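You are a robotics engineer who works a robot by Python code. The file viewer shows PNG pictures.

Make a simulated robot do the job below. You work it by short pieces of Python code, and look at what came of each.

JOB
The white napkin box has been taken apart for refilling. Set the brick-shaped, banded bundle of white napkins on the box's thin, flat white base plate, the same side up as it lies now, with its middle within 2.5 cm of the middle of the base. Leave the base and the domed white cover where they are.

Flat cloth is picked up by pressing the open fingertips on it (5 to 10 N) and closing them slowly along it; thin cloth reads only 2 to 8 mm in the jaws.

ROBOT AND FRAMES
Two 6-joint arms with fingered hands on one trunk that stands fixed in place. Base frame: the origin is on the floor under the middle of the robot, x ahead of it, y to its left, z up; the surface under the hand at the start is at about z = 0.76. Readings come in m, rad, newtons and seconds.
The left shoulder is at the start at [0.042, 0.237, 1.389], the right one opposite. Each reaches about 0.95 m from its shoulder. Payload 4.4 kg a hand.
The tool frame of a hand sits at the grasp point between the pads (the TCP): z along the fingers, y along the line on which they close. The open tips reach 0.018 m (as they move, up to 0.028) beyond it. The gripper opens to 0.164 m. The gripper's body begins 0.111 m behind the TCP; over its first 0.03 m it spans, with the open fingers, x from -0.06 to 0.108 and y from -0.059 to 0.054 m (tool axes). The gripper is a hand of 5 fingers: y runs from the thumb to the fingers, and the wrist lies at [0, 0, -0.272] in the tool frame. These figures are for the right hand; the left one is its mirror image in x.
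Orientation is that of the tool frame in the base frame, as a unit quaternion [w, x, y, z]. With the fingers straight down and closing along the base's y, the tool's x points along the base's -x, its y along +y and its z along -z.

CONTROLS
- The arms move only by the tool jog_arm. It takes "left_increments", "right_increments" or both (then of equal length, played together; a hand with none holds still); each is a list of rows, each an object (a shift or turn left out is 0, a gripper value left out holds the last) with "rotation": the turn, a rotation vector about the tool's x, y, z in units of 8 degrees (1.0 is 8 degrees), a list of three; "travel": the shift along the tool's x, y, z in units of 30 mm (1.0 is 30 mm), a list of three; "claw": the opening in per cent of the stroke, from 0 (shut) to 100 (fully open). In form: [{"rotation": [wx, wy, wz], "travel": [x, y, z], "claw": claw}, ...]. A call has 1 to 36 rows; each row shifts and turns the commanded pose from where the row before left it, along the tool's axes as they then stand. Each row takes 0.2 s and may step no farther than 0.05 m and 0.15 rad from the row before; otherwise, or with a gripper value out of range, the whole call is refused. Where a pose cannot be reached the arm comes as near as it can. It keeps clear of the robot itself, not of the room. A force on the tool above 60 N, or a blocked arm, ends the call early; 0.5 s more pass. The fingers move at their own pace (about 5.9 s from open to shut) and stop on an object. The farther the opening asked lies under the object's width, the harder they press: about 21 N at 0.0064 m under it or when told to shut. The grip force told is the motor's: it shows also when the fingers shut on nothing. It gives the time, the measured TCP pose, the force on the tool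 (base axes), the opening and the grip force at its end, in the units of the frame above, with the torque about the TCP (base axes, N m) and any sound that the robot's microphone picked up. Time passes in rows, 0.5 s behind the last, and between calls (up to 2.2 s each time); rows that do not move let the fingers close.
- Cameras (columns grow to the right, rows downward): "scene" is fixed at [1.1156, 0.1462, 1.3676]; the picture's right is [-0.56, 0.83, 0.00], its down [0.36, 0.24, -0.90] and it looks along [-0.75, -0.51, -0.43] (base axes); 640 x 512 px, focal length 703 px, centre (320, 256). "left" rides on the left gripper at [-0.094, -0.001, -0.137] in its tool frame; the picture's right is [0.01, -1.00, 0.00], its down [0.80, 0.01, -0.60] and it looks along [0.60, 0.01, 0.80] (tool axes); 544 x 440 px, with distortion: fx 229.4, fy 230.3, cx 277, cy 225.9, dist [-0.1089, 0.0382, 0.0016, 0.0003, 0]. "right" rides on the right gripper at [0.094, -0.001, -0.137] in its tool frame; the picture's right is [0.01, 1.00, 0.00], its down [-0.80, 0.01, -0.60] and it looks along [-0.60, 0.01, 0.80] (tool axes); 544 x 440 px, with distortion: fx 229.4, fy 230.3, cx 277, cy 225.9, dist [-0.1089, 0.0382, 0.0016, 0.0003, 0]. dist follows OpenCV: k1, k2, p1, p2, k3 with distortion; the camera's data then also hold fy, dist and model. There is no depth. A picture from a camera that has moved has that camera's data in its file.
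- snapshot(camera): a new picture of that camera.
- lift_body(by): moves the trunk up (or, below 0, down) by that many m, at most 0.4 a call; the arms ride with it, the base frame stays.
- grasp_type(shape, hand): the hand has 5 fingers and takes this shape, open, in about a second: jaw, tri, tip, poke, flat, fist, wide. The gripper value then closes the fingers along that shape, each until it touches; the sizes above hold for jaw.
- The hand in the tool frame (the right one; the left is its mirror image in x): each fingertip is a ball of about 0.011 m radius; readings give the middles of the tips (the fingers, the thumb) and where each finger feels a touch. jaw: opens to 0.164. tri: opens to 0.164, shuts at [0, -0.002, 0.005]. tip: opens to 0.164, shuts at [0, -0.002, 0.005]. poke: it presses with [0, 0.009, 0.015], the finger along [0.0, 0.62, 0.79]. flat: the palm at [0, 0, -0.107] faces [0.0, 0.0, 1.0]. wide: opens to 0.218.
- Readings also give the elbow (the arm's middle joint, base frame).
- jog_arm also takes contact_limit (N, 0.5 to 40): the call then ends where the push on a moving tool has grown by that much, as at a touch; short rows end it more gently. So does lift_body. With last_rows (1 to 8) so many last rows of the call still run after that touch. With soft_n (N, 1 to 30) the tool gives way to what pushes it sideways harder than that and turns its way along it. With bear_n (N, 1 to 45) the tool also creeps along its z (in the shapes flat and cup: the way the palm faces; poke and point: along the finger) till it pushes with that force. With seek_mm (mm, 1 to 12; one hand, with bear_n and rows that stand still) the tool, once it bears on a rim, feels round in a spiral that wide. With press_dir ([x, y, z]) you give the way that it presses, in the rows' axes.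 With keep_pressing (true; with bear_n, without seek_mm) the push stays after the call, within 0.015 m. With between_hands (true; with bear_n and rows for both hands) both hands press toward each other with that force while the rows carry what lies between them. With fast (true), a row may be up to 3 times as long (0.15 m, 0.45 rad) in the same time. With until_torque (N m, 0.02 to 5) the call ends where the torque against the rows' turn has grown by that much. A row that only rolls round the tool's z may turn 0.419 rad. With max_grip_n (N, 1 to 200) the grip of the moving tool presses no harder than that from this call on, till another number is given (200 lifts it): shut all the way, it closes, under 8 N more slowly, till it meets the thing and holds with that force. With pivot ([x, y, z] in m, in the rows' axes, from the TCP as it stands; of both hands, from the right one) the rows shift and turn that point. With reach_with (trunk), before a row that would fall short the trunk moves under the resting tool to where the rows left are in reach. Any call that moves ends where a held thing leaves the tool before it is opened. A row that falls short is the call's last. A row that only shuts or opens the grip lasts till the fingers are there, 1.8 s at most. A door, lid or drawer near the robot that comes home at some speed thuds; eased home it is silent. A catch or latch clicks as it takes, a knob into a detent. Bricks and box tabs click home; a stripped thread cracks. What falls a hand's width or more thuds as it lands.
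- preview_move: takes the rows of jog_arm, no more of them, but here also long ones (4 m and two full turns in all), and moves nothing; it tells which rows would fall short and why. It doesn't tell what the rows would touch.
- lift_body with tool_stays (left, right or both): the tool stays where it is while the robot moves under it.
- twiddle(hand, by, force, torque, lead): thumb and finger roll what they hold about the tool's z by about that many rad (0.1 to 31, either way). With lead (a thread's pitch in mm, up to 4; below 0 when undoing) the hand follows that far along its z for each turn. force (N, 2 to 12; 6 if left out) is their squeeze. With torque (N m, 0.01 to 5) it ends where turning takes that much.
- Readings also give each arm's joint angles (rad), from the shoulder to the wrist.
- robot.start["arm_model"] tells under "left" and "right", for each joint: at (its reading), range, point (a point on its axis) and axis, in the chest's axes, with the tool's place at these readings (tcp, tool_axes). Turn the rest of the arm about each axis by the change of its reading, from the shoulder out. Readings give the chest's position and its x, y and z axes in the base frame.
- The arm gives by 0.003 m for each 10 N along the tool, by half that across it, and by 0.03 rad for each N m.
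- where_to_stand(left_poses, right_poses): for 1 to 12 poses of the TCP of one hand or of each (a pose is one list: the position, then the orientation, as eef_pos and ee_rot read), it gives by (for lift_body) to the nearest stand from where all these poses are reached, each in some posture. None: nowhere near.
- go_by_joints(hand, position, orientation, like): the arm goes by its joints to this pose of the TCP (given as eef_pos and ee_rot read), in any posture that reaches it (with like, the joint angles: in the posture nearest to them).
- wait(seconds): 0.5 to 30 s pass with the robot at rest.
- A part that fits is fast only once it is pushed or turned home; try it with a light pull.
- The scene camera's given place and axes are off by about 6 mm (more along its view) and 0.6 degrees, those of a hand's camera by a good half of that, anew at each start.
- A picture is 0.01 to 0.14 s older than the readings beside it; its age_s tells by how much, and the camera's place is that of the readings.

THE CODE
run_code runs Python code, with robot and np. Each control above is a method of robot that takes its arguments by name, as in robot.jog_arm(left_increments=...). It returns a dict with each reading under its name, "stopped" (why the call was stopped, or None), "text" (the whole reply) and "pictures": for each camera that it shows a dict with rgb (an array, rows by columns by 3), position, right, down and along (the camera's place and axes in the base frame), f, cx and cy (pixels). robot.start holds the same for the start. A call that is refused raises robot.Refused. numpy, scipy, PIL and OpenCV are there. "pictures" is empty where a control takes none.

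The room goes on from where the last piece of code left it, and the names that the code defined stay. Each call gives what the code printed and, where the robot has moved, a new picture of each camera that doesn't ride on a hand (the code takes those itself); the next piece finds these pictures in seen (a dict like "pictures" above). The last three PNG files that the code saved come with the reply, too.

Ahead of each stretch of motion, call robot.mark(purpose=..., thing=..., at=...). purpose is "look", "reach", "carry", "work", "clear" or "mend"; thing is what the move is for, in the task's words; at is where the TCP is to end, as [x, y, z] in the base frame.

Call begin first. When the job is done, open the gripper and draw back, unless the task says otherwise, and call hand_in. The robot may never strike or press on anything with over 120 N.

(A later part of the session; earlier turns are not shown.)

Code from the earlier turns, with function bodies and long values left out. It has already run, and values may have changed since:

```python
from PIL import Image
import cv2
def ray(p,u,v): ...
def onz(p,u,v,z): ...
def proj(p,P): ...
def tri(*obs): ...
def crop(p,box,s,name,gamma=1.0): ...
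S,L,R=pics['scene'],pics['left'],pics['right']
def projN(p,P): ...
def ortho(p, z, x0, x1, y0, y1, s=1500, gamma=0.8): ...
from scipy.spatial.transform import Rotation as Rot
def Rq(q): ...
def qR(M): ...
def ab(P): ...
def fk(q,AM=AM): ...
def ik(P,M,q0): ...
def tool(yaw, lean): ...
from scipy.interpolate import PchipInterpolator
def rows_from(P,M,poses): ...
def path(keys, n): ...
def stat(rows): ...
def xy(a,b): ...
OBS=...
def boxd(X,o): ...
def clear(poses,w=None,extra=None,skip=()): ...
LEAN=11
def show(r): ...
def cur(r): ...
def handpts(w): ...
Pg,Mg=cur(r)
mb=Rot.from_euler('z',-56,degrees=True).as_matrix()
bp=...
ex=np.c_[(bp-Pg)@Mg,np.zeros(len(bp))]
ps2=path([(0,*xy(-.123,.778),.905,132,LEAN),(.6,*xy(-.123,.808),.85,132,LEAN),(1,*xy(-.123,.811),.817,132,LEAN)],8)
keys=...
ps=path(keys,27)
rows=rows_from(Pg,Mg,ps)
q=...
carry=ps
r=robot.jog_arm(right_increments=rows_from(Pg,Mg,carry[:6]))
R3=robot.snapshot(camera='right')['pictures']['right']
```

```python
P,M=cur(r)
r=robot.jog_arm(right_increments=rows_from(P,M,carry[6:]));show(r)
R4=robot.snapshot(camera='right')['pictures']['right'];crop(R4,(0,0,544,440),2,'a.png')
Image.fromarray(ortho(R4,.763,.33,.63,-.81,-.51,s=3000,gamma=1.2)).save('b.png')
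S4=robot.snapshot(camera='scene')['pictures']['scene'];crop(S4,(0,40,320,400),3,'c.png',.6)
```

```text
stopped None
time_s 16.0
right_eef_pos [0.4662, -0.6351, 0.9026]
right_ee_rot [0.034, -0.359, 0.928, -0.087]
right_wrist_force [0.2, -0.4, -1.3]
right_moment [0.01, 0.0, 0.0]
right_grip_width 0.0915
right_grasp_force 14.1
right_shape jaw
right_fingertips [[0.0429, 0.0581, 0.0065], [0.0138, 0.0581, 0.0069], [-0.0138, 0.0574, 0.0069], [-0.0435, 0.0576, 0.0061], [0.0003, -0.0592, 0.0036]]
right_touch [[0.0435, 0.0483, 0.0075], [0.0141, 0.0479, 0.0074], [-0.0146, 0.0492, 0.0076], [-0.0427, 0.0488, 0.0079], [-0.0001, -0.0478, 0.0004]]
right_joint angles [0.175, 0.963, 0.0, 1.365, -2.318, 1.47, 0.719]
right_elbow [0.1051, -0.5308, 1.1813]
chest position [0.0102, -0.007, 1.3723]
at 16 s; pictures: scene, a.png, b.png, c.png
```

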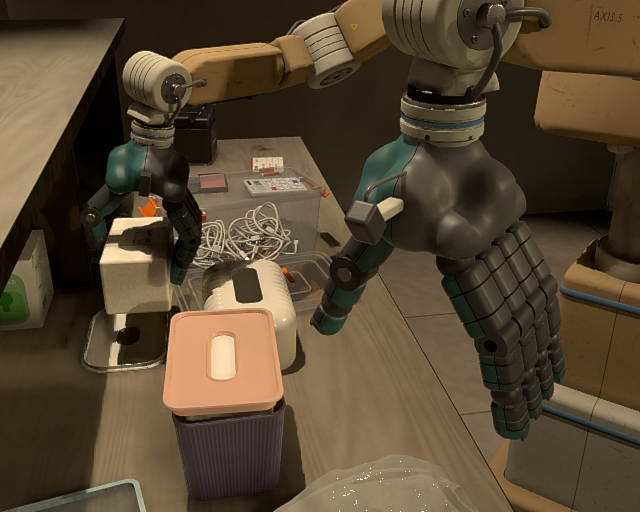

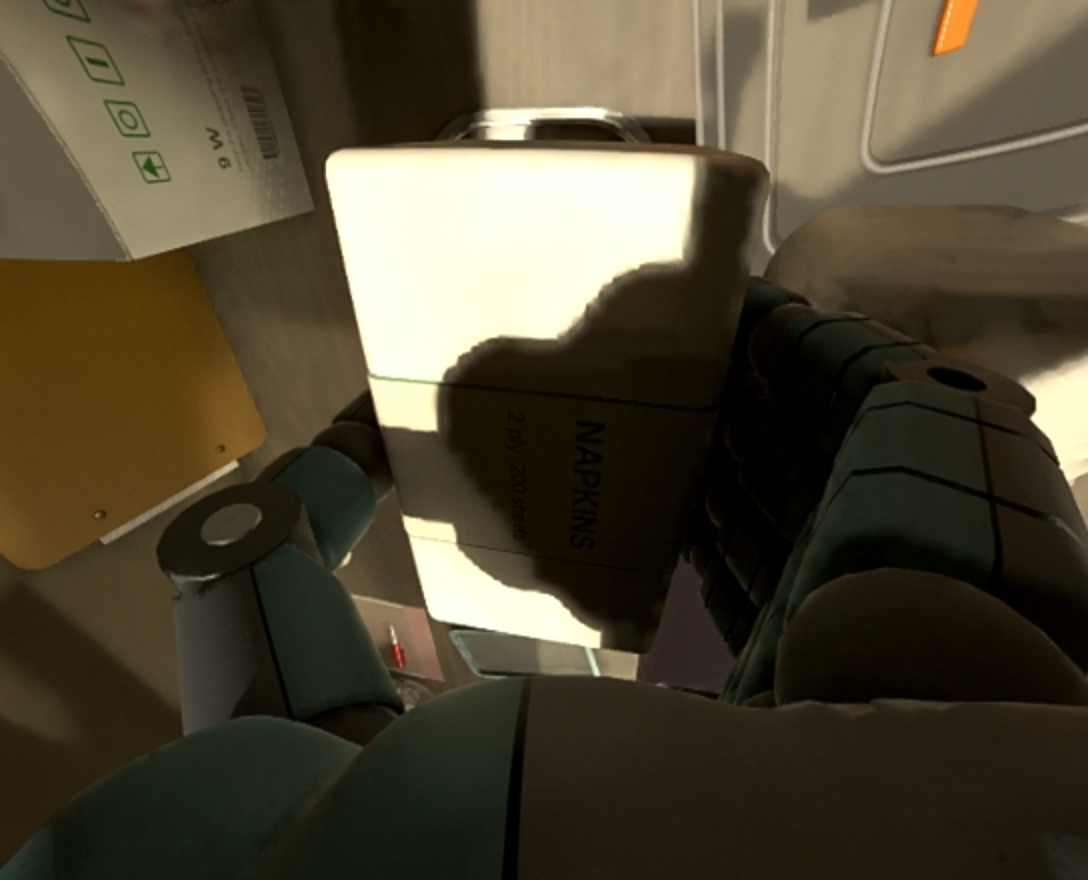

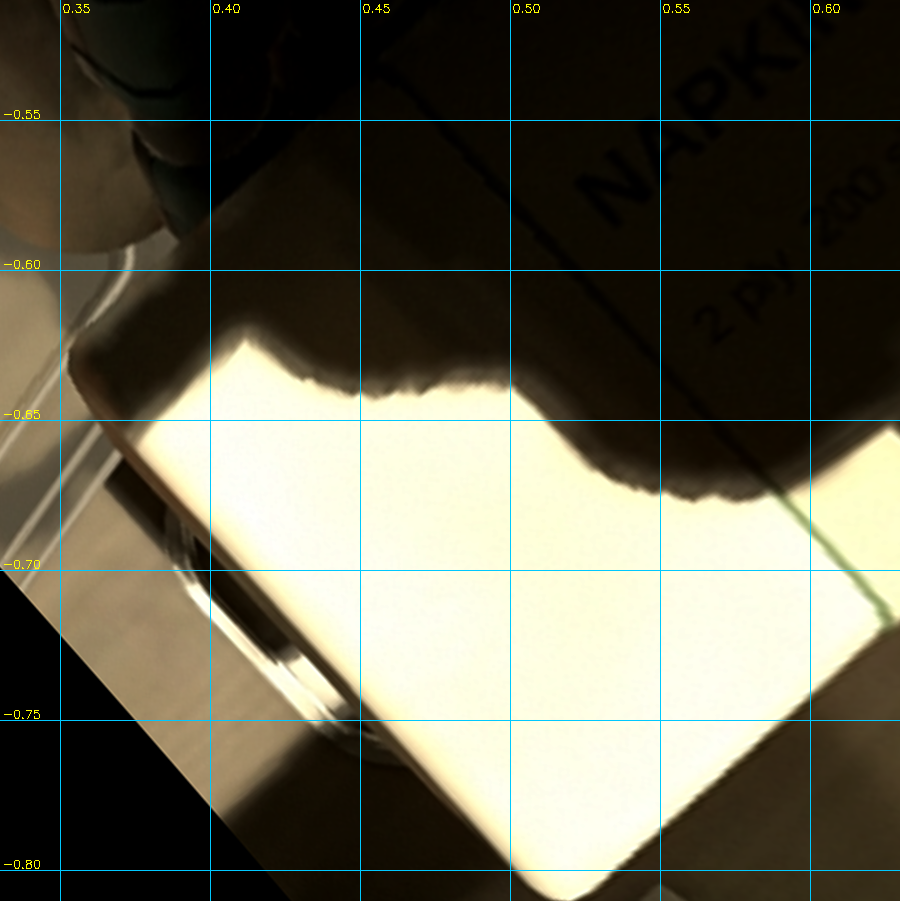

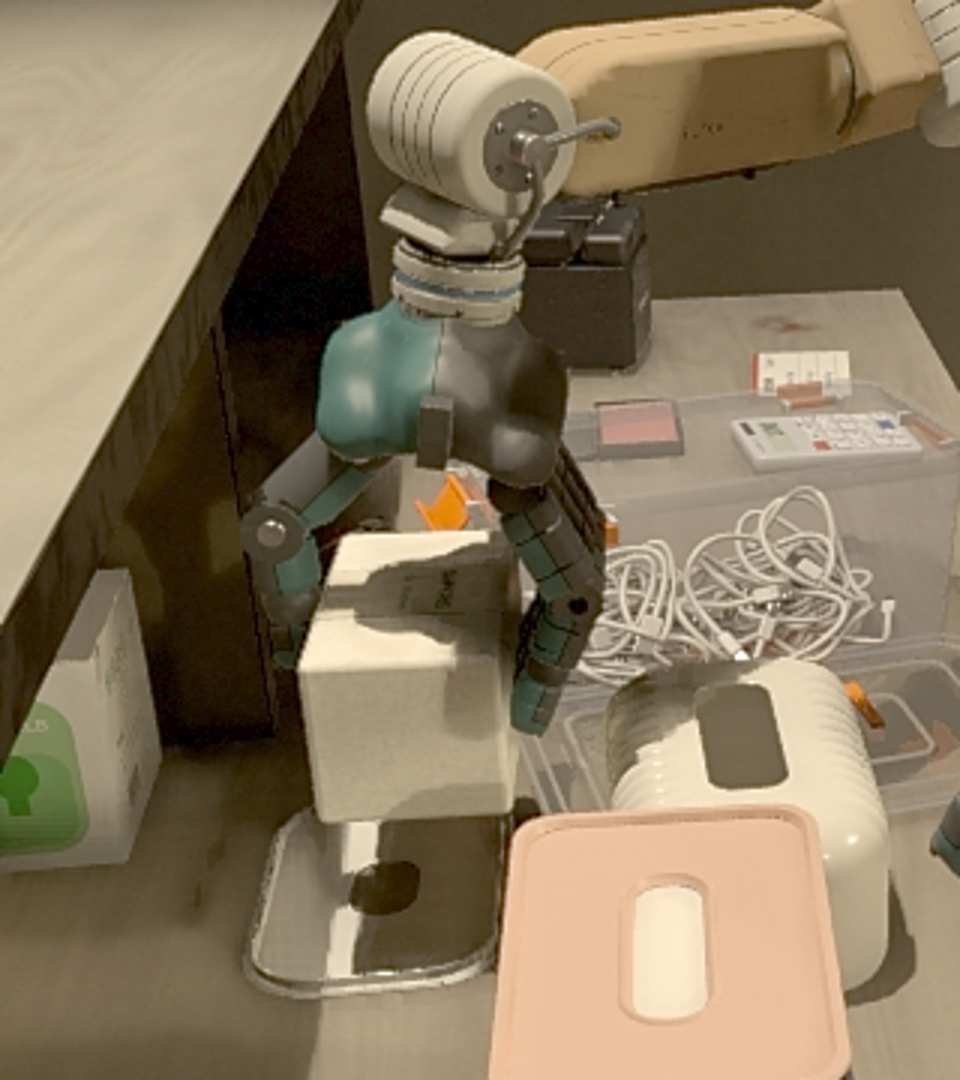

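```python
def ortho2(p,c,yaw,z,s=3000,hx=.13,hy=.09,gamma=1.):
    u=np.array([np.cos(np.radians(yaw)),np.sin(np.radians(yaw)),0]);v=np.array([-u[1],u[0],0])
    X,Y=np.meshgrid(np.arange(-hx,hx,1/s),np.arange(hy,-hy,-1/s))
    Pw=np.array([c[0],c[1],z])+X[...,None]*u+Y[...,None]*v
    uu,vv=projN(p,Pw);a=cv2.remap(p['rgb'],uu.astype(np.float32),vv.astype(np.float32),cv2.INTER_CUBIC)
    a=(255*(a/255.)**gamma).astype(np.uint8)
    px=lambda x,y:(int(round((x+hx)*s)),int(round((hy-y)*s)))
    cv2.rectangle(a,px(-.083,-.047),px(.083,.047),(255,0,0),1);cv2.rectangle(a,px(-.1,-.065),px(.1,.065),(0,150,255),1)
    cv2.line(a,px(-hx,0),px(hx,0),(0,150,255),1);cv2.line(a,px(0,-hy),px(0,hy),(0,150,255),1)
    return a
C=(.488,-.663)
Image.fromarray(np.vstack([np.hstack([ortho2(R,C,43,.762,2500),ortho2(S,C,43,.762,2500,gamma=.7)]),np.hstack([ortho2(R4,C,43,.762,2500,gamma=.6),ortho2(S4,cur(r)[0],42,.934,2500,gamma=.7)])])).save('a.png')
P,M=cur(r);bc=P+M@(Mg.T@(np.array([.4249,-.2678,.76])-Pg));print(P,bc,ab(bc),Rot.from_matrix(M@Mg.T).as_rotvec(degrees=True))
```

```text
[ 0.4662 -0.6351  0.9026] [ 0.4647 -0.6353  0.8479] [-0.1207  0.7778  0.8479] [  0.3285   0.3048 -81.6126]
at 16 s; pictures: a.png
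```

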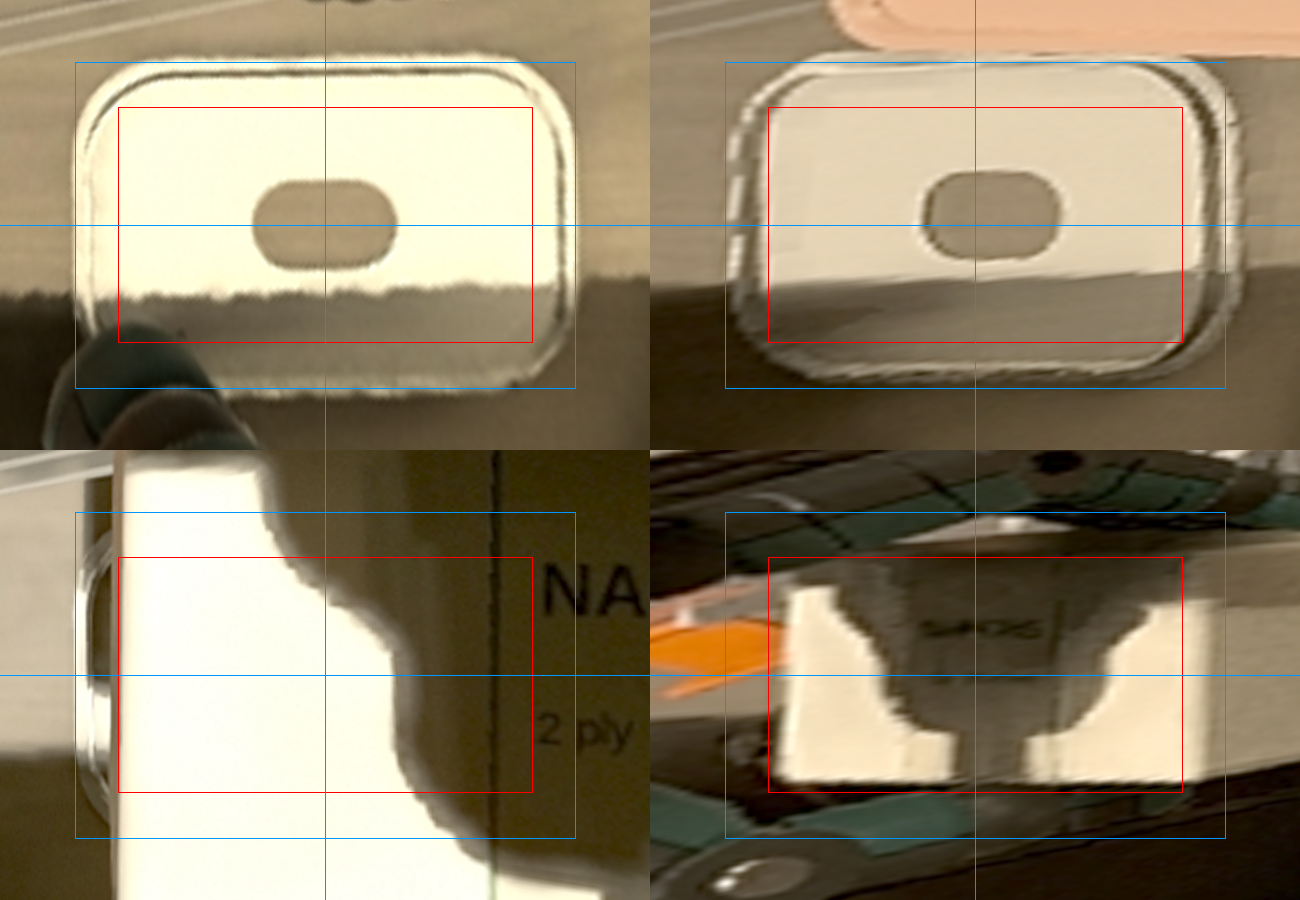

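```python
off=Mg.T@(np.array([.4249,-.2678,.76])-Pg)
Mt=Rot.from_euler('z',-80.9,degrees=True).as_matrix()@Mg
Pt=np.array([.488,-.663,.7625])-Mt@off;print(Pt)
P,M=cur(r)
f=PchipInterpolator([0,.6,1],[P,np.r_[P[:2]*.15+Pt[:2]*.85,.858],Pt+[0,0,.015]])
dv=Rot.from_matrix(M.T@Mt).as_rotvec()
ps=[(f(s),M@Rot.from_rotvec(dv*s).as_matrix(),None) for s in [.12,.28,.46,.64,.8,.92,1]]
clear(ps,.093,ex,skip=['bundle'])
robot.mark(purpose='carry',thing='bundle of napkins',at=Pt.tolist())
r=robot.jog_arm(right_increments=rows_from(P,M,ps));show(r)
P,M=cur(r);print('bundle bottom',P+M@off,Rot.from_matrix(M@Mt.T).as_rotvec(degrees=True))
R5=robot.snapshot(camera='right')['pictures']['right'];crop(R5,(0,0,544,440),2,'a.png')
S5=robot.snapshot(camera='scene')['pictures']['scene'];crop(S5,(0,70,260,400),3,'c.png',.6)
Image.fromarray(np.hstack([ortho2(R5,C,43.3,.764,2500,gamma=.6),ortho2(S5,C,43.3,P[2]+.0315,2500,gamma=.7)])).save('b.png')
```

```text
[ 0.4895 -0.6624  0.8172]
{'cover': (0.028, 6, 16), 'purple': (0.102, 0, 26), 'shelf': (0.026, 6, 25), 'tub': (0.086, 6, 22)}
stopped None
time_s 18.4
right_eef_pos [0.4899, -0.664, 0.8326]
right_ee_rot [0.035, -0.364, 0.926, -0.091]
right_wrist_force [-0.6, 0.0, -1.6]
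right_moment [-0.02, 0.02, -0.01]
right_grip_width 0.0915
right_grasp_force 13.8
right_shape jaw
right_fingertips [[0.0429, 0.0581, 0.0065], [0.0138, 0.0581, 0.0069], [-0.0138, 0.0574, 0.0069], [-0.0435, 0.0576, 0.0061], [0.0003, -0.0592, 0.0036]]
right_touch [[0.0431, 0.0486, 0.0082], [0.0137, 0.0481, 0.0081], [-0.0137, 0.0487, 0.0075], [-0.0431, 0.0492, 0.0078], [0.0001, -0.0479, 0.0002]]
right_joint angles [0.302, 0.836, 0.0, 1.021, -2.435, 1.302, 0.527]
right_elbow [0.1442, -0.4997, 1.1574]
chest position [0.0106, -0.007, 1.3722]
bundle bottom [ 0.4886 -0.6647  0.7779] [-0.0119 -0.2122 -0.1033]
at 18 s; pictures: scene, a.png, c.png, b.png
```

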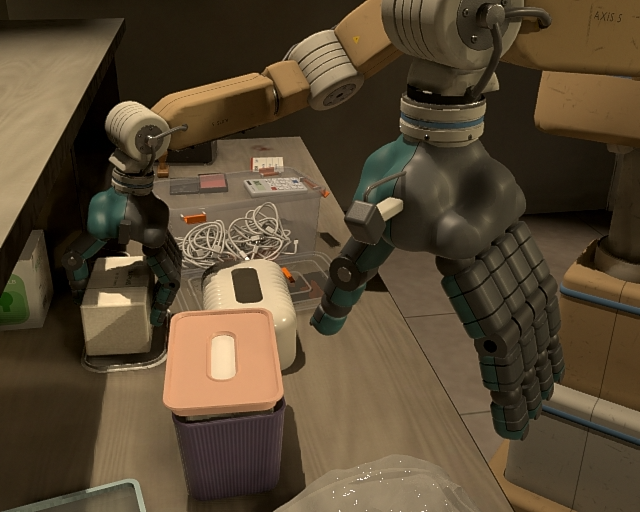

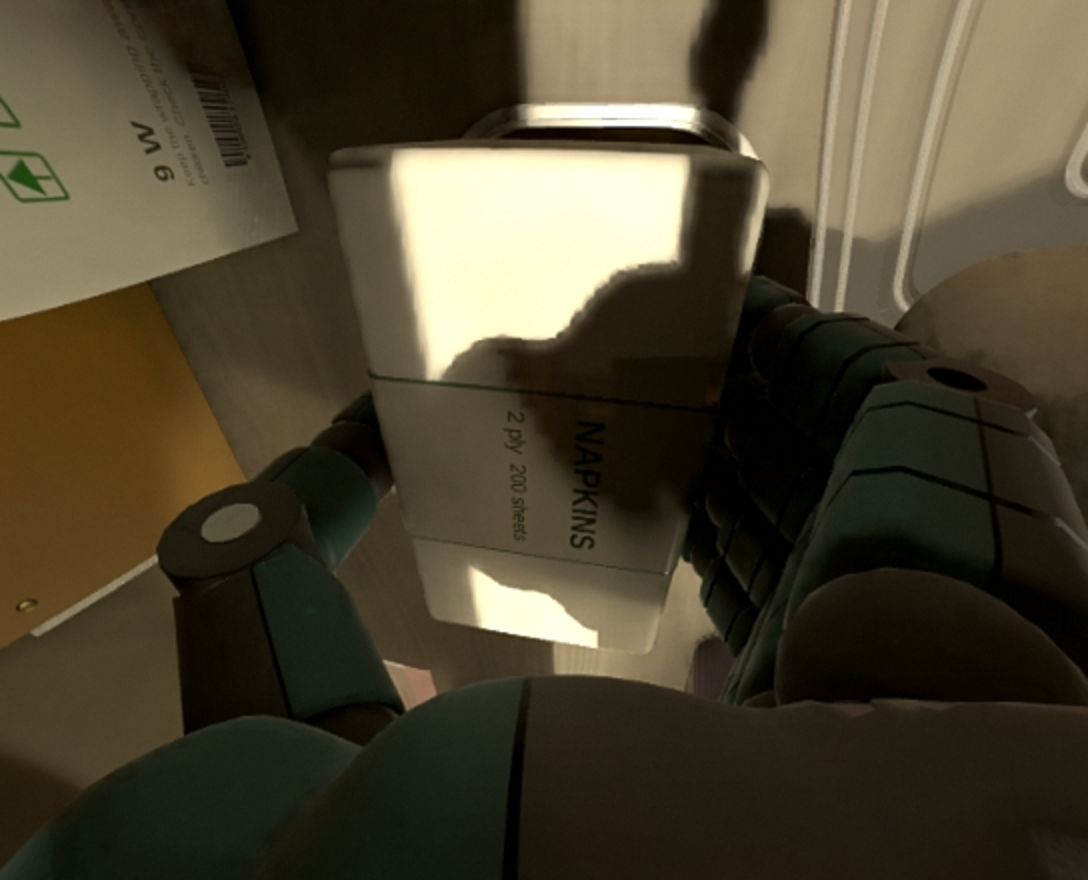

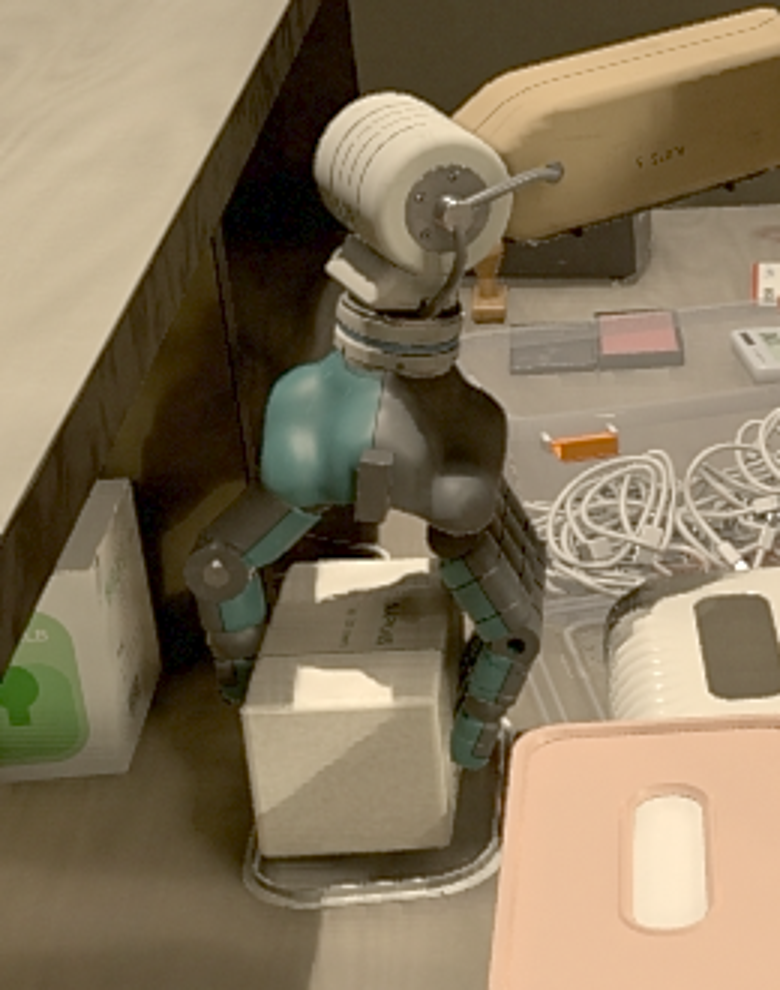

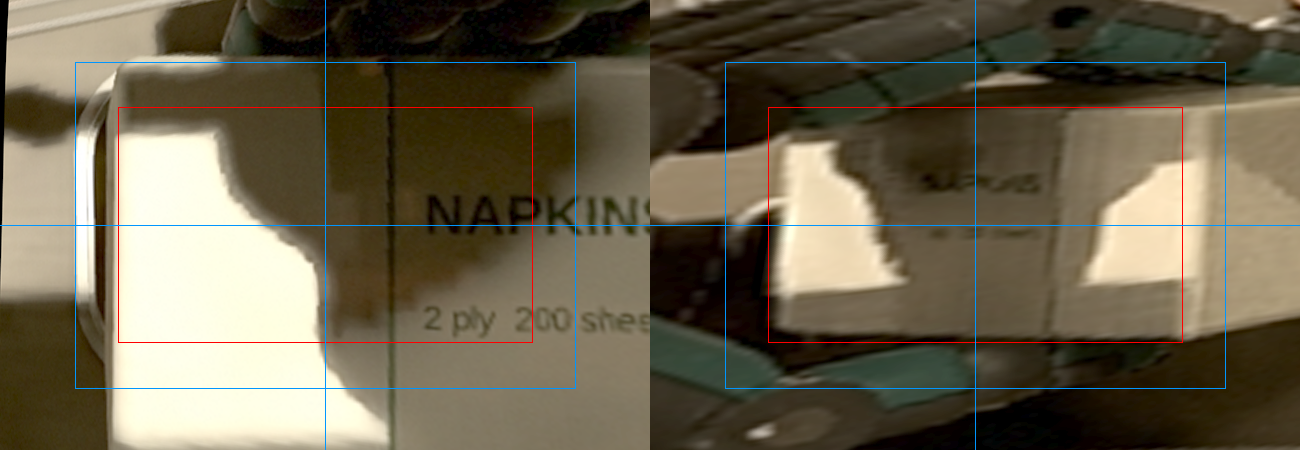

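```python
P,M=cur(r)
ps=[(np.r_[Pt[:2],z],Mt,None) for z in [.827,.822,.819,.817,.8155,.814,.8125]]
r=robot.jog_arm(right_increments=rows_from(P,M,ps),contact_limit=3);show(r)
P,M=cur(r);print('bundle bottom',P+M@off,Rot.from_matrix(M@Mt.T).as_rotvec(degrees=True))
R6=robot.snapshot(camera='right')['pictures']['right'];crop(R6,(0,0,544,440),2,'a.png')
S6=robot.snapshot(camera='scene')['pictures']['scene'];crop(S6,(50,230,220,390),6,'c.png',.6)
```

```text
stopped stopped in row 5 (right hand): the force on the tool changed by as much as was asked; the commanded pose now lies on the row's line, as far along as the tool got
time_s 20.0
right_eef_pos [0.4871, -0.6633, 0.8214]
right_ee_rot [0.029, -0.365, 0.926, -0.092]
right_wrist_force [-0.5, 1.0, -1.3]
right_moment [0.0, -0.01, -0.01]
right_grip_width 0.0912
right_grasp_force 13.8
right_shape jaw
right_fingertips [[0.0429, 0.0581, 0.0065], [0.0138, 0.0581, 0.0069], [-0.0138, 0.0574, 0.0069], [-0.0435, 0.0576, 0.0061], [0.0002, -0.06, 0.0025]]
right_touch [[0.0426, 0.0482, 0.0081], [0.014, 0.0481, 0.0081], [-0.0148, 0.0477, 0.0075], [-0.0426, 0.0484, 0.0075], [-0.0003, -0.0476, 0.0012]]
right_joint angles [0.311, 0.817, 0.0, 0.988, -2.457, 1.286, 0.515]
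right_elbow [0.1484, -0.4924, 1.1536]
chest position [0.0106, -0.007, 1.3722]
bundle bottom [ 0.4852 -0.6643  0.7667] [-0.3728  0.393  -0.063 ]
at 20 s; pictures: scene, a.png, c.png
```

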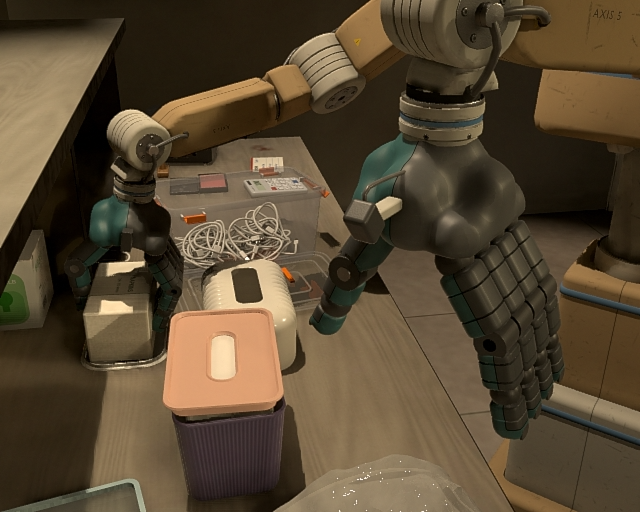

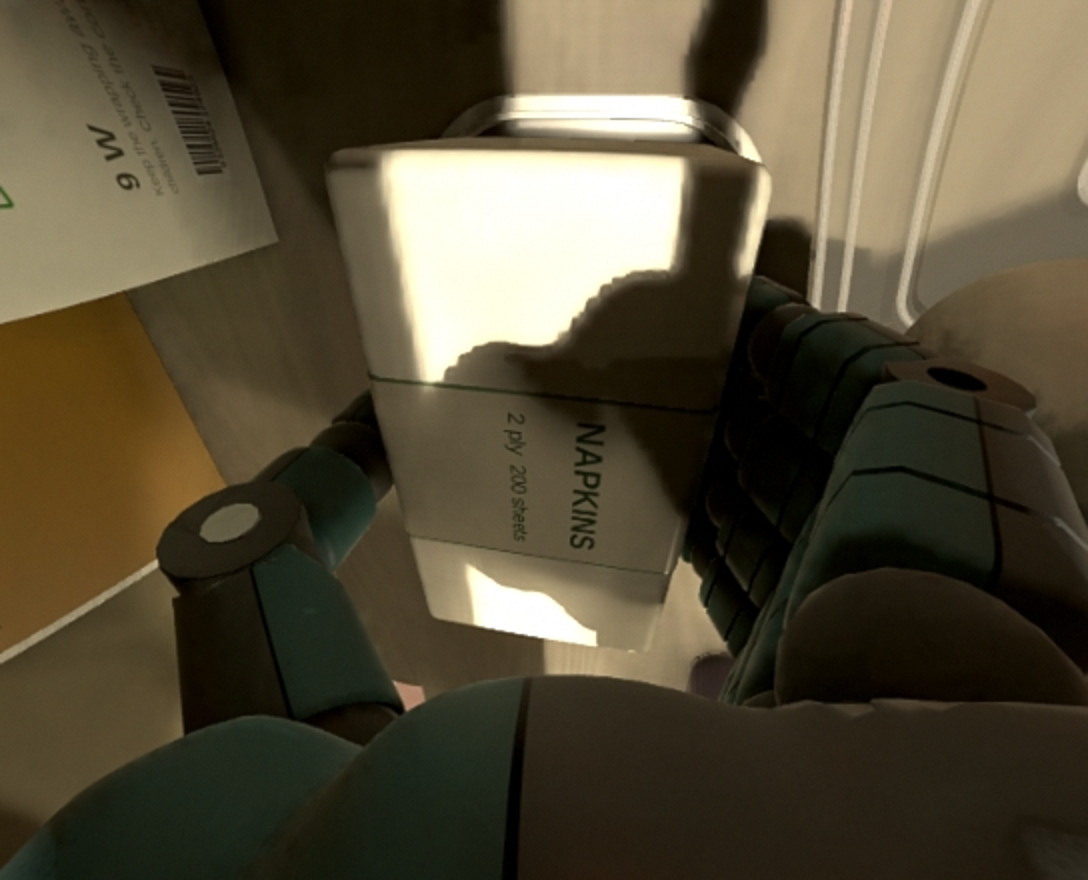

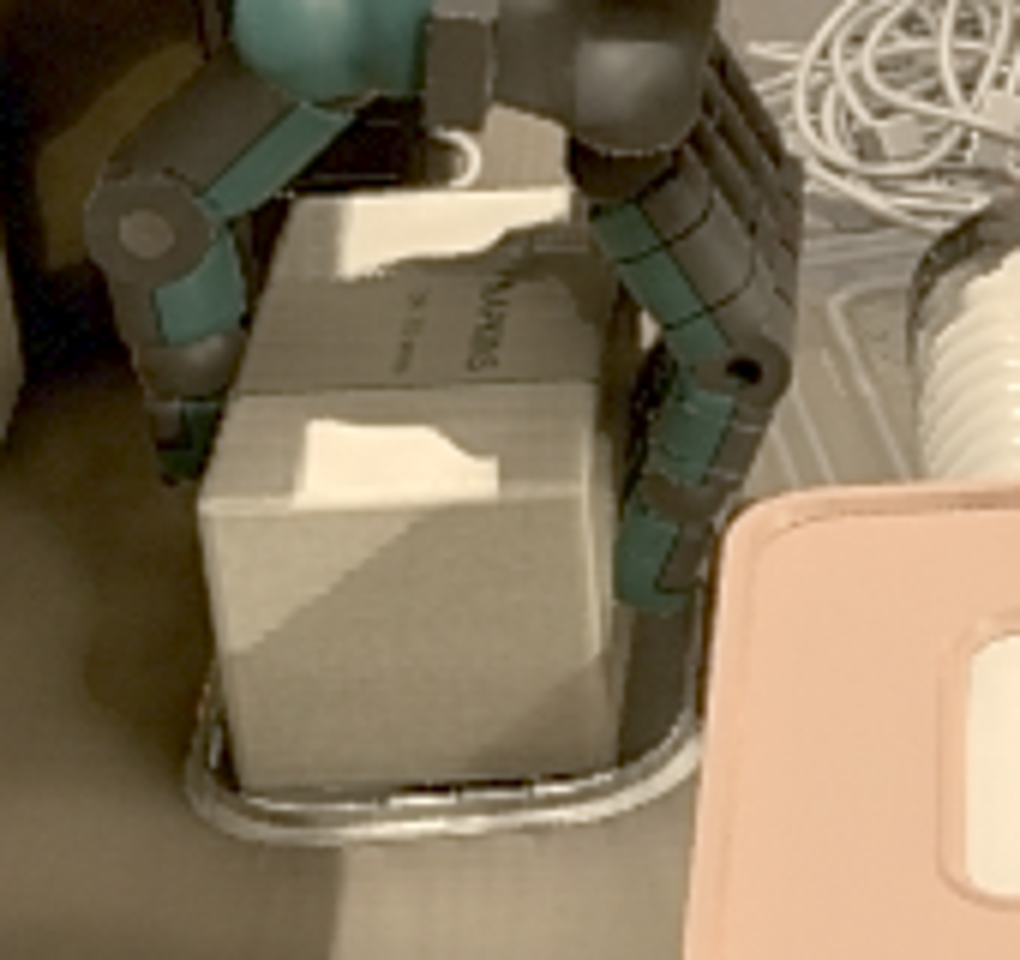

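```python
a=ortho2(R6,C,43.3,.765,5000,hx=.12,hy=.08,gamma=.6)[:,:400];b=ortho2(R6,C,43.3,P[2]+.0315,5000,hx=.12,hy=.08,gamma=.6)
Image.fromarray(np.hstack([a,b])).save('a.png')
a=ortho2(S6,C,43.3,.766,4000,hx=.13,hy=.08,gamma=.6);b=ortho2(S,C,43.3,.766,4000,hx=.13,hy=.08,gamma=.6)
Image.fromarray(np.vstack([a,b])).save('b.png')
L6=robot.snapshot(camera='left')['pictures']['left']
crop(R6,(200,30,400,110),7,'c.png',.7)
print(r['text'])
```

```text
time_s: 20.0
left_eef_pos: [0.6566, -0.0625, 1.048]
left_ee_rot: [-0.002, -0.001, 1.0, 0.002]
left_wrist_force: [0.2, 1.5, 0.3]
left_moment: [-0.04, -0.01, -0.02]
left_grip_width: 0.1636
left_grasp_force: 0.0
left_shape: jaw
left_fingertips: [[-0.0426, 0.0932, 0.0059], [-0.0144, 0.093, 0.0061], [0.0139, 0.0926, 0.0059], [0.0429, 0.0936, 0.0062], [0.0005, -0.0961, 0.0034]]
left_joint angles: [1.384, -0.168, 0.0, 0.436, 0.185, -1.698, 2.066]
left_elbow: [0.358, 0.0962, 1.3137]
right_eef_pos: [0.4871, -0.6633, 0.8214]
right_ee_rot: [0.029, -0.365, 0.926, -0.092]
right_wrist_force: [-0.5, 1.0, -1.3]
right_moment: [0.0, -0.01, -0.01]
right_grip_width: 0.0912
right_grasp_force: 13.8
right_shape: jaw
right_fingertips: [[0.0429, 0.0581, 0.0065], [0.0138, 0.0581, 0.0069], [-0.0138, 0.0574, 0.0069], [-0.0435, 0.0576, 0.0061], [0.0002, -0.06, 0.0025]]
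right_touch: [[0.0426, 0.0482, 0.0081], [0.014, 0.0481, 0.0081], [-0.0148, 0.0477, 0.0075], [-0.0426, 0.0484, 0.0075], [-0.0003, -0.0476, 0.0012]]
right_joint angles: [0.311, 0.817, 0.0, 0.988, -2.457, 1.286, 0.515]
right_elbow: [0.1484, -0.4924, 1.1536]
right joints allow a turn about the tool's z of: [2.443, -3.491]
trunk travel left (down, up): [-0.625, 0.117]
chest position: [0.0106, -0.007, 1.3722]
chest axes: [[1.0, 0.0, -0.0098], [0.0, 1.0, 0.0047], [0.0098, -0.0047, 0.9999]]
stopped in row 5 (right hand): the force on the tool changed by as much as was asked; the commanded pose now lies on the row's line, as far along as the tool got
at 20 s; pictures: a.png, b.png, c.png
```

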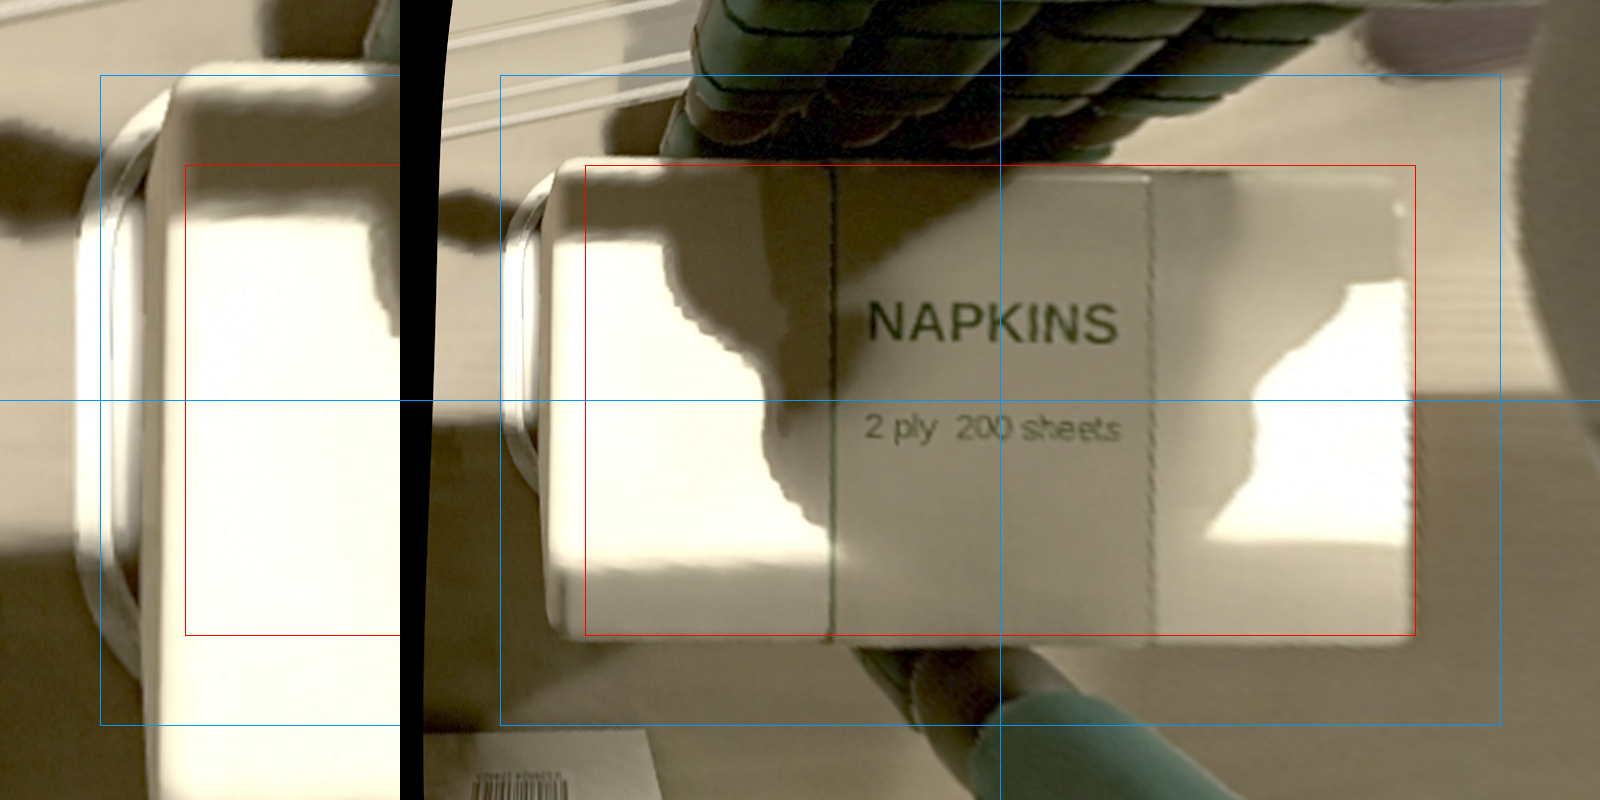

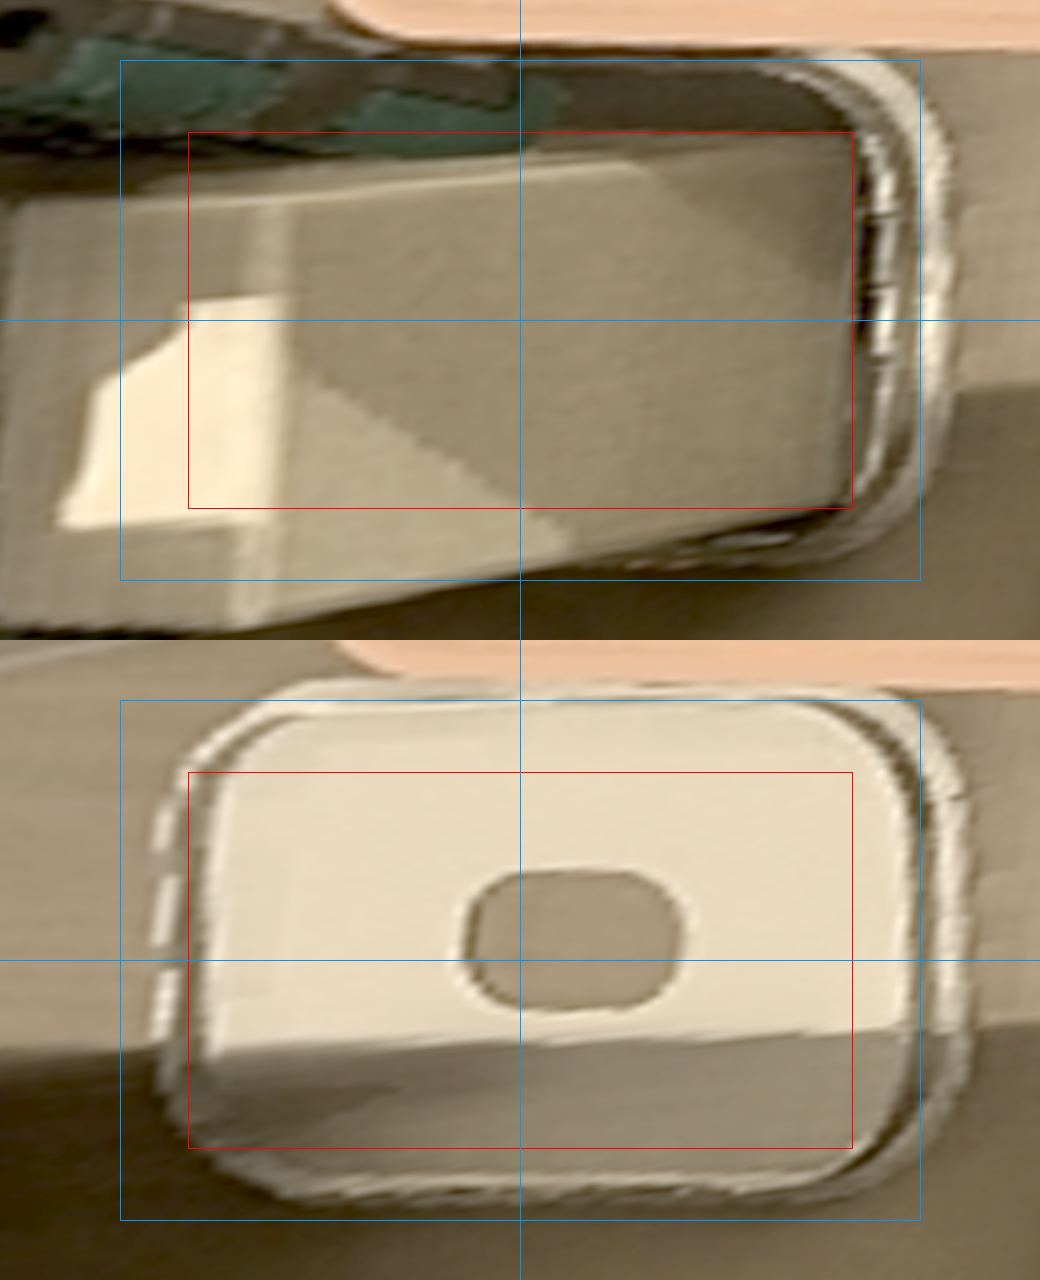

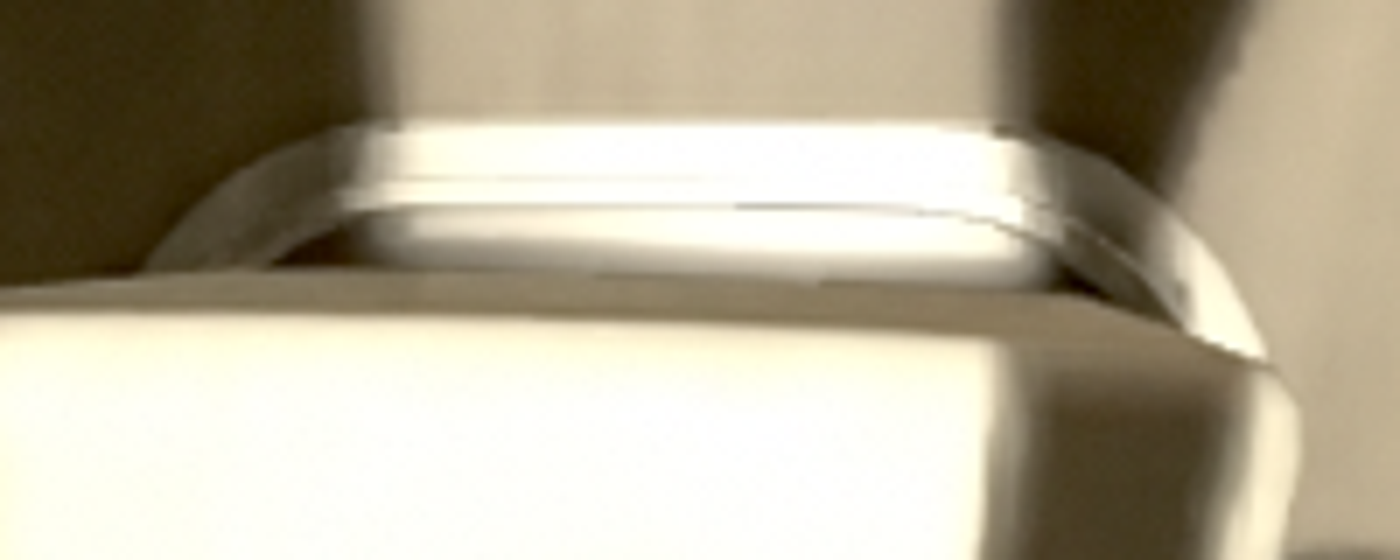

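```python
P,M=cur(r)
r=robot.jog_arm(right_increments=rows_from(P,M,[(P-[0,0,.001],M,None),(P-[0,0,.002],M,None)])+[{},{},{}]);show(r)
P,M=cur(r);print('bundle bottom',P+M@off,Rot.from_matrix(M@Mt.T).as_rotvec(degrees=True))
R7=robot.snapshot(camera='right')['pictures']['right'];crop(R7,(200,30,400,110),7,'a.png',.7)
S7=robot.snapshot(camera='scene')['pictures']['scene'];crop(S7,(50,230,220,390),6,'c.png',.6)
```

```text
stopped None
time_s 21.0
right_eef_pos [0.4886, -0.6622, 0.821]
right_ee_rot [0.029, -0.365, 0.926, -0.092]
right_wrist_force [-0.1, 0.4, 1.6]
right_mean force [-0.87, 0.16, 3.02]
right_moment [0.0, 0.04, 0.0]
right_grip_width 0.0912
right_grasp_force 14.2
right_shape jaw
right_fingertips [[0.0429, 0.0581, 0.0065], [0.0138, 0.0581, 0.0069], [-0.0138, 0.0574, 0.0069], [-0.0435, 0.0576, 0.0061], [0.0002, -0.06, 0.0025]]
right_touch [[0.0428, 0.0486, 0.0081], [0.0138, 0.0481, 0.0082], [-0.0141, 0.0496, 0.0075], [-0.0431, 0.0484, 0.008], [0.0004, -0.0479, 0.0001]]
right_joint angles [0.314, 0.815, 0.0, 0.977, -2.457, 1.281, 0.511]
right_elbow [0.1513, -0.4926, 1.1543]
chest position [0.0088, -0.006, 1.3713]
bundle bottom [ 0.4867 -0.6632  0.7663] [-0.3728  0.393  -0.063 ]
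at 21 s; pictures: scene, a.png, c.png
```

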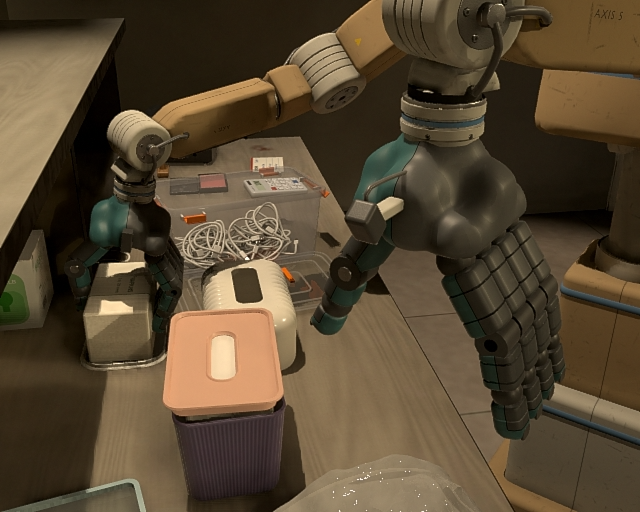

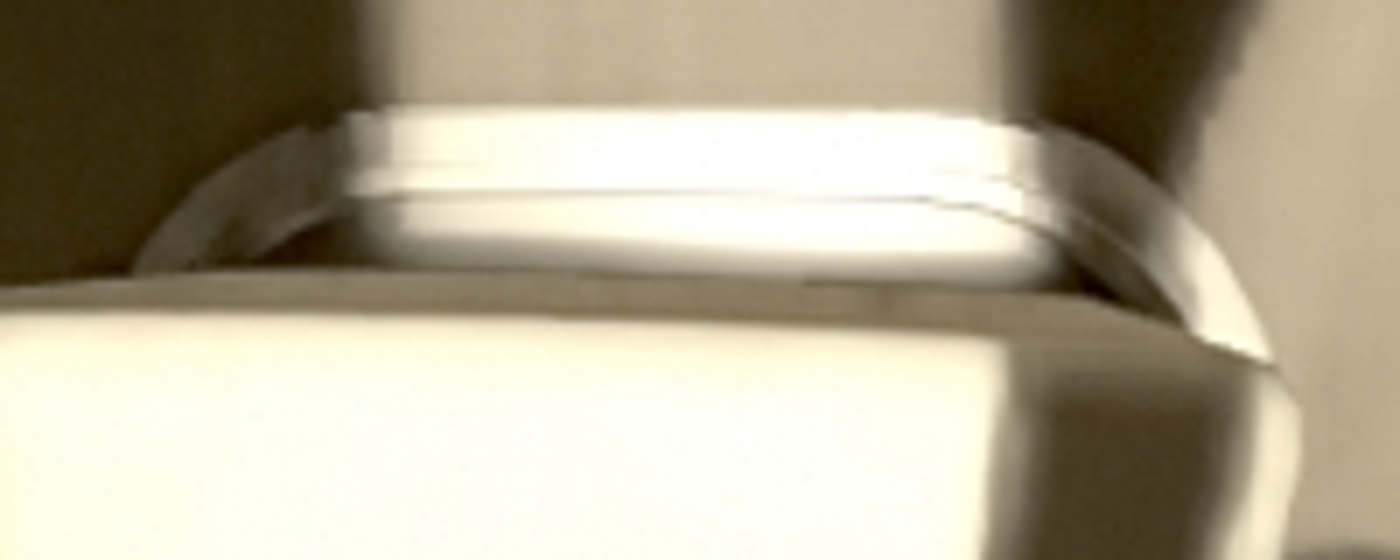

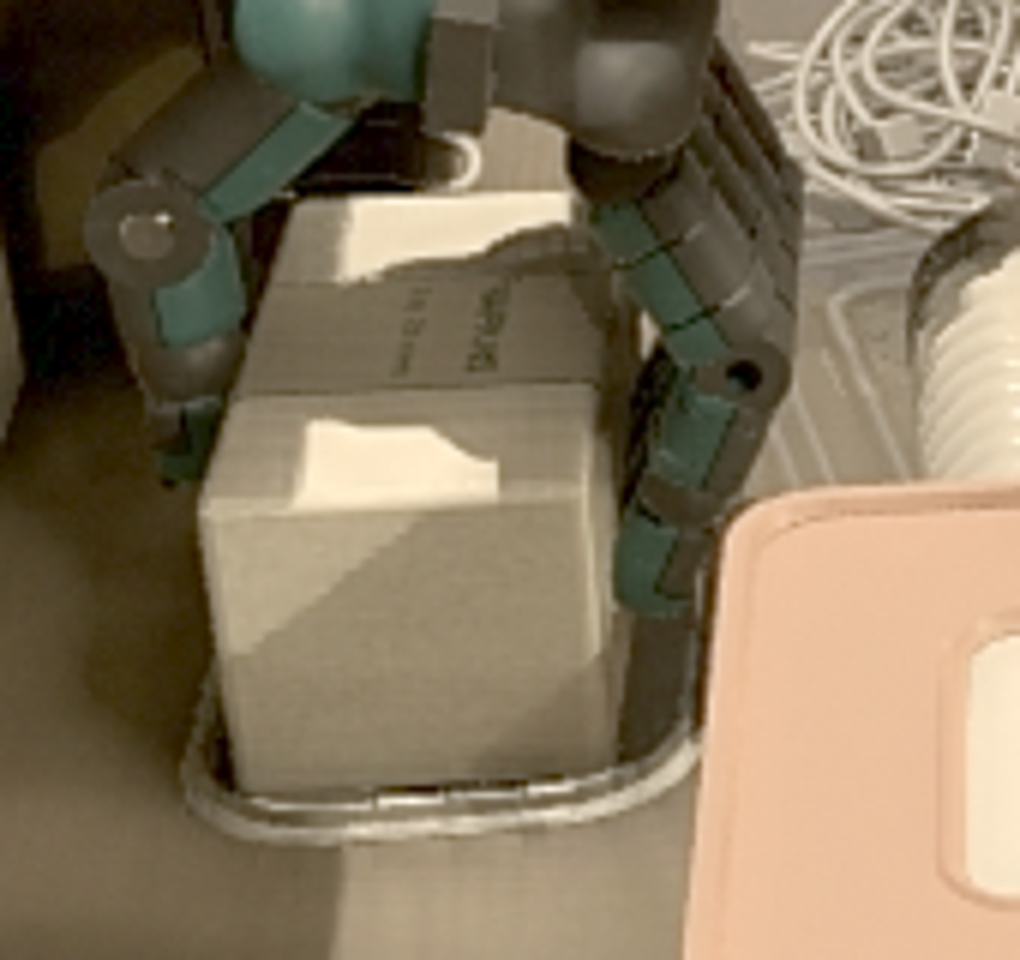

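```python
P,M=cur(r);a0,b0,z0=ab(P)
OBS['bundle']=(np.r_[.4867,-.6632,.808],43.3,[.083,.047,.0435])
f=PchipInterpolator([0,.4,.7,1],[P,np.r_[xy(a0,b0-.009),z0+.058],np.r_[xy(a0,b0-.045),z0+.11],np.r_[xy(a0,b0-.11),z0+.15]])
ps=[(f(s),M,79) for s in np.linspace(0,1,11)[1:]]
clear(ps)
robot.mark(purpose='clear',thing='bundle of napkins',at=f(1).tolist())
r=robot.jog_arm(right_increments=[{'claw':79}]);print(r['stopped'],r['right_grip_width'],r.get('right_touch'))
if r['right_grip_width']>.12:
    P,M=cur(r)
    r=robot.jog_arm(right_increments=rows_from(P,M,ps));print(r['text'])
R8=robot.snapshot(camera='right')['pictures']['right'];crop(R8,(0,0,544,440),2,'a.png',.8)
S8=robot.snapshot(camera='scene')['pictures']['scene'];crop(S8,(50,230,220,390),6,'c.png',.6)
```

```text
{'cover': (0.025, 4, 15), 'purple': (0.125, 0, 1), 'shelf': (0.027, 0, 25), 'bundle': (0.014, 0, 0), 'tub': (0.088, 0, 22)}
None 0.1298 None
time_s: 25.4
left_eef_pos: [0.6557, -0.0612, 1.0492]
left_ee_rot: [-0.002, -0.001, 1.0, 0.001]
left_wrist_force: [0.2, 0.3, 0.2]
left_moment: [-0.01, -0.02, 0.0]
left_grip_width: 0.1636
left_grasp_force: 0.0
left_shape: jaw
left_fingertips: [[-0.0426, 0.0932, 0.0059], [-0.0144, 0.093, 0.0061], [0.0139, 0.0926, 0.0059], [0.0429, 0.0936, 0.0062], [0.0005, -0.0961, 0.0034]]
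left_joint angles: [1.379, -0.168, 0.0, 0.447, 0.183, -1.703, 2.066]
left_elbow: [0.3577, 0.0956, 1.3128]
right_eef_pos: [0.4108, -0.5863, 0.969]
right_ee_rot: [0.031, -0.364, 0.926, -0.092]
right_wrist_force: [-0.2, 0.1, 0.7]
right_moment: [0.03, 0.01, 0.0]
right_grip_width: 0.1303
right_grasp_force: 0.0
right_shape: jaw
right_fingertips: [[0.0432, 0.0749, 0.0068], [0.0146, 0.0757, 0.0075], [-0.0141, 0.0762, 0.0063], [-0.0435, 0.0759, 0.0079], [-0.0001, -0.0784, 0.0029]]
right_joint angles: [-0.031, 1.185, 0.0, 1.777, -2.129, 1.515, 1.004]
right_elbow: [0.0421, -0.5691, 1.2402]
right joints allow a turn about the tool's z of: [1.92, -3.84]
trunk travel left (down, up): [-0.625, 0.117]
chest position: [0.0093, -0.0074, 1.3714]
chest axes: [[1.0, 0.0001, -0.009], [-0.0001, 1.0, 0.0046], [0.009, -0.0046, 0.9999]]
at 25 s; pictures: scene, a.png, c.png
```

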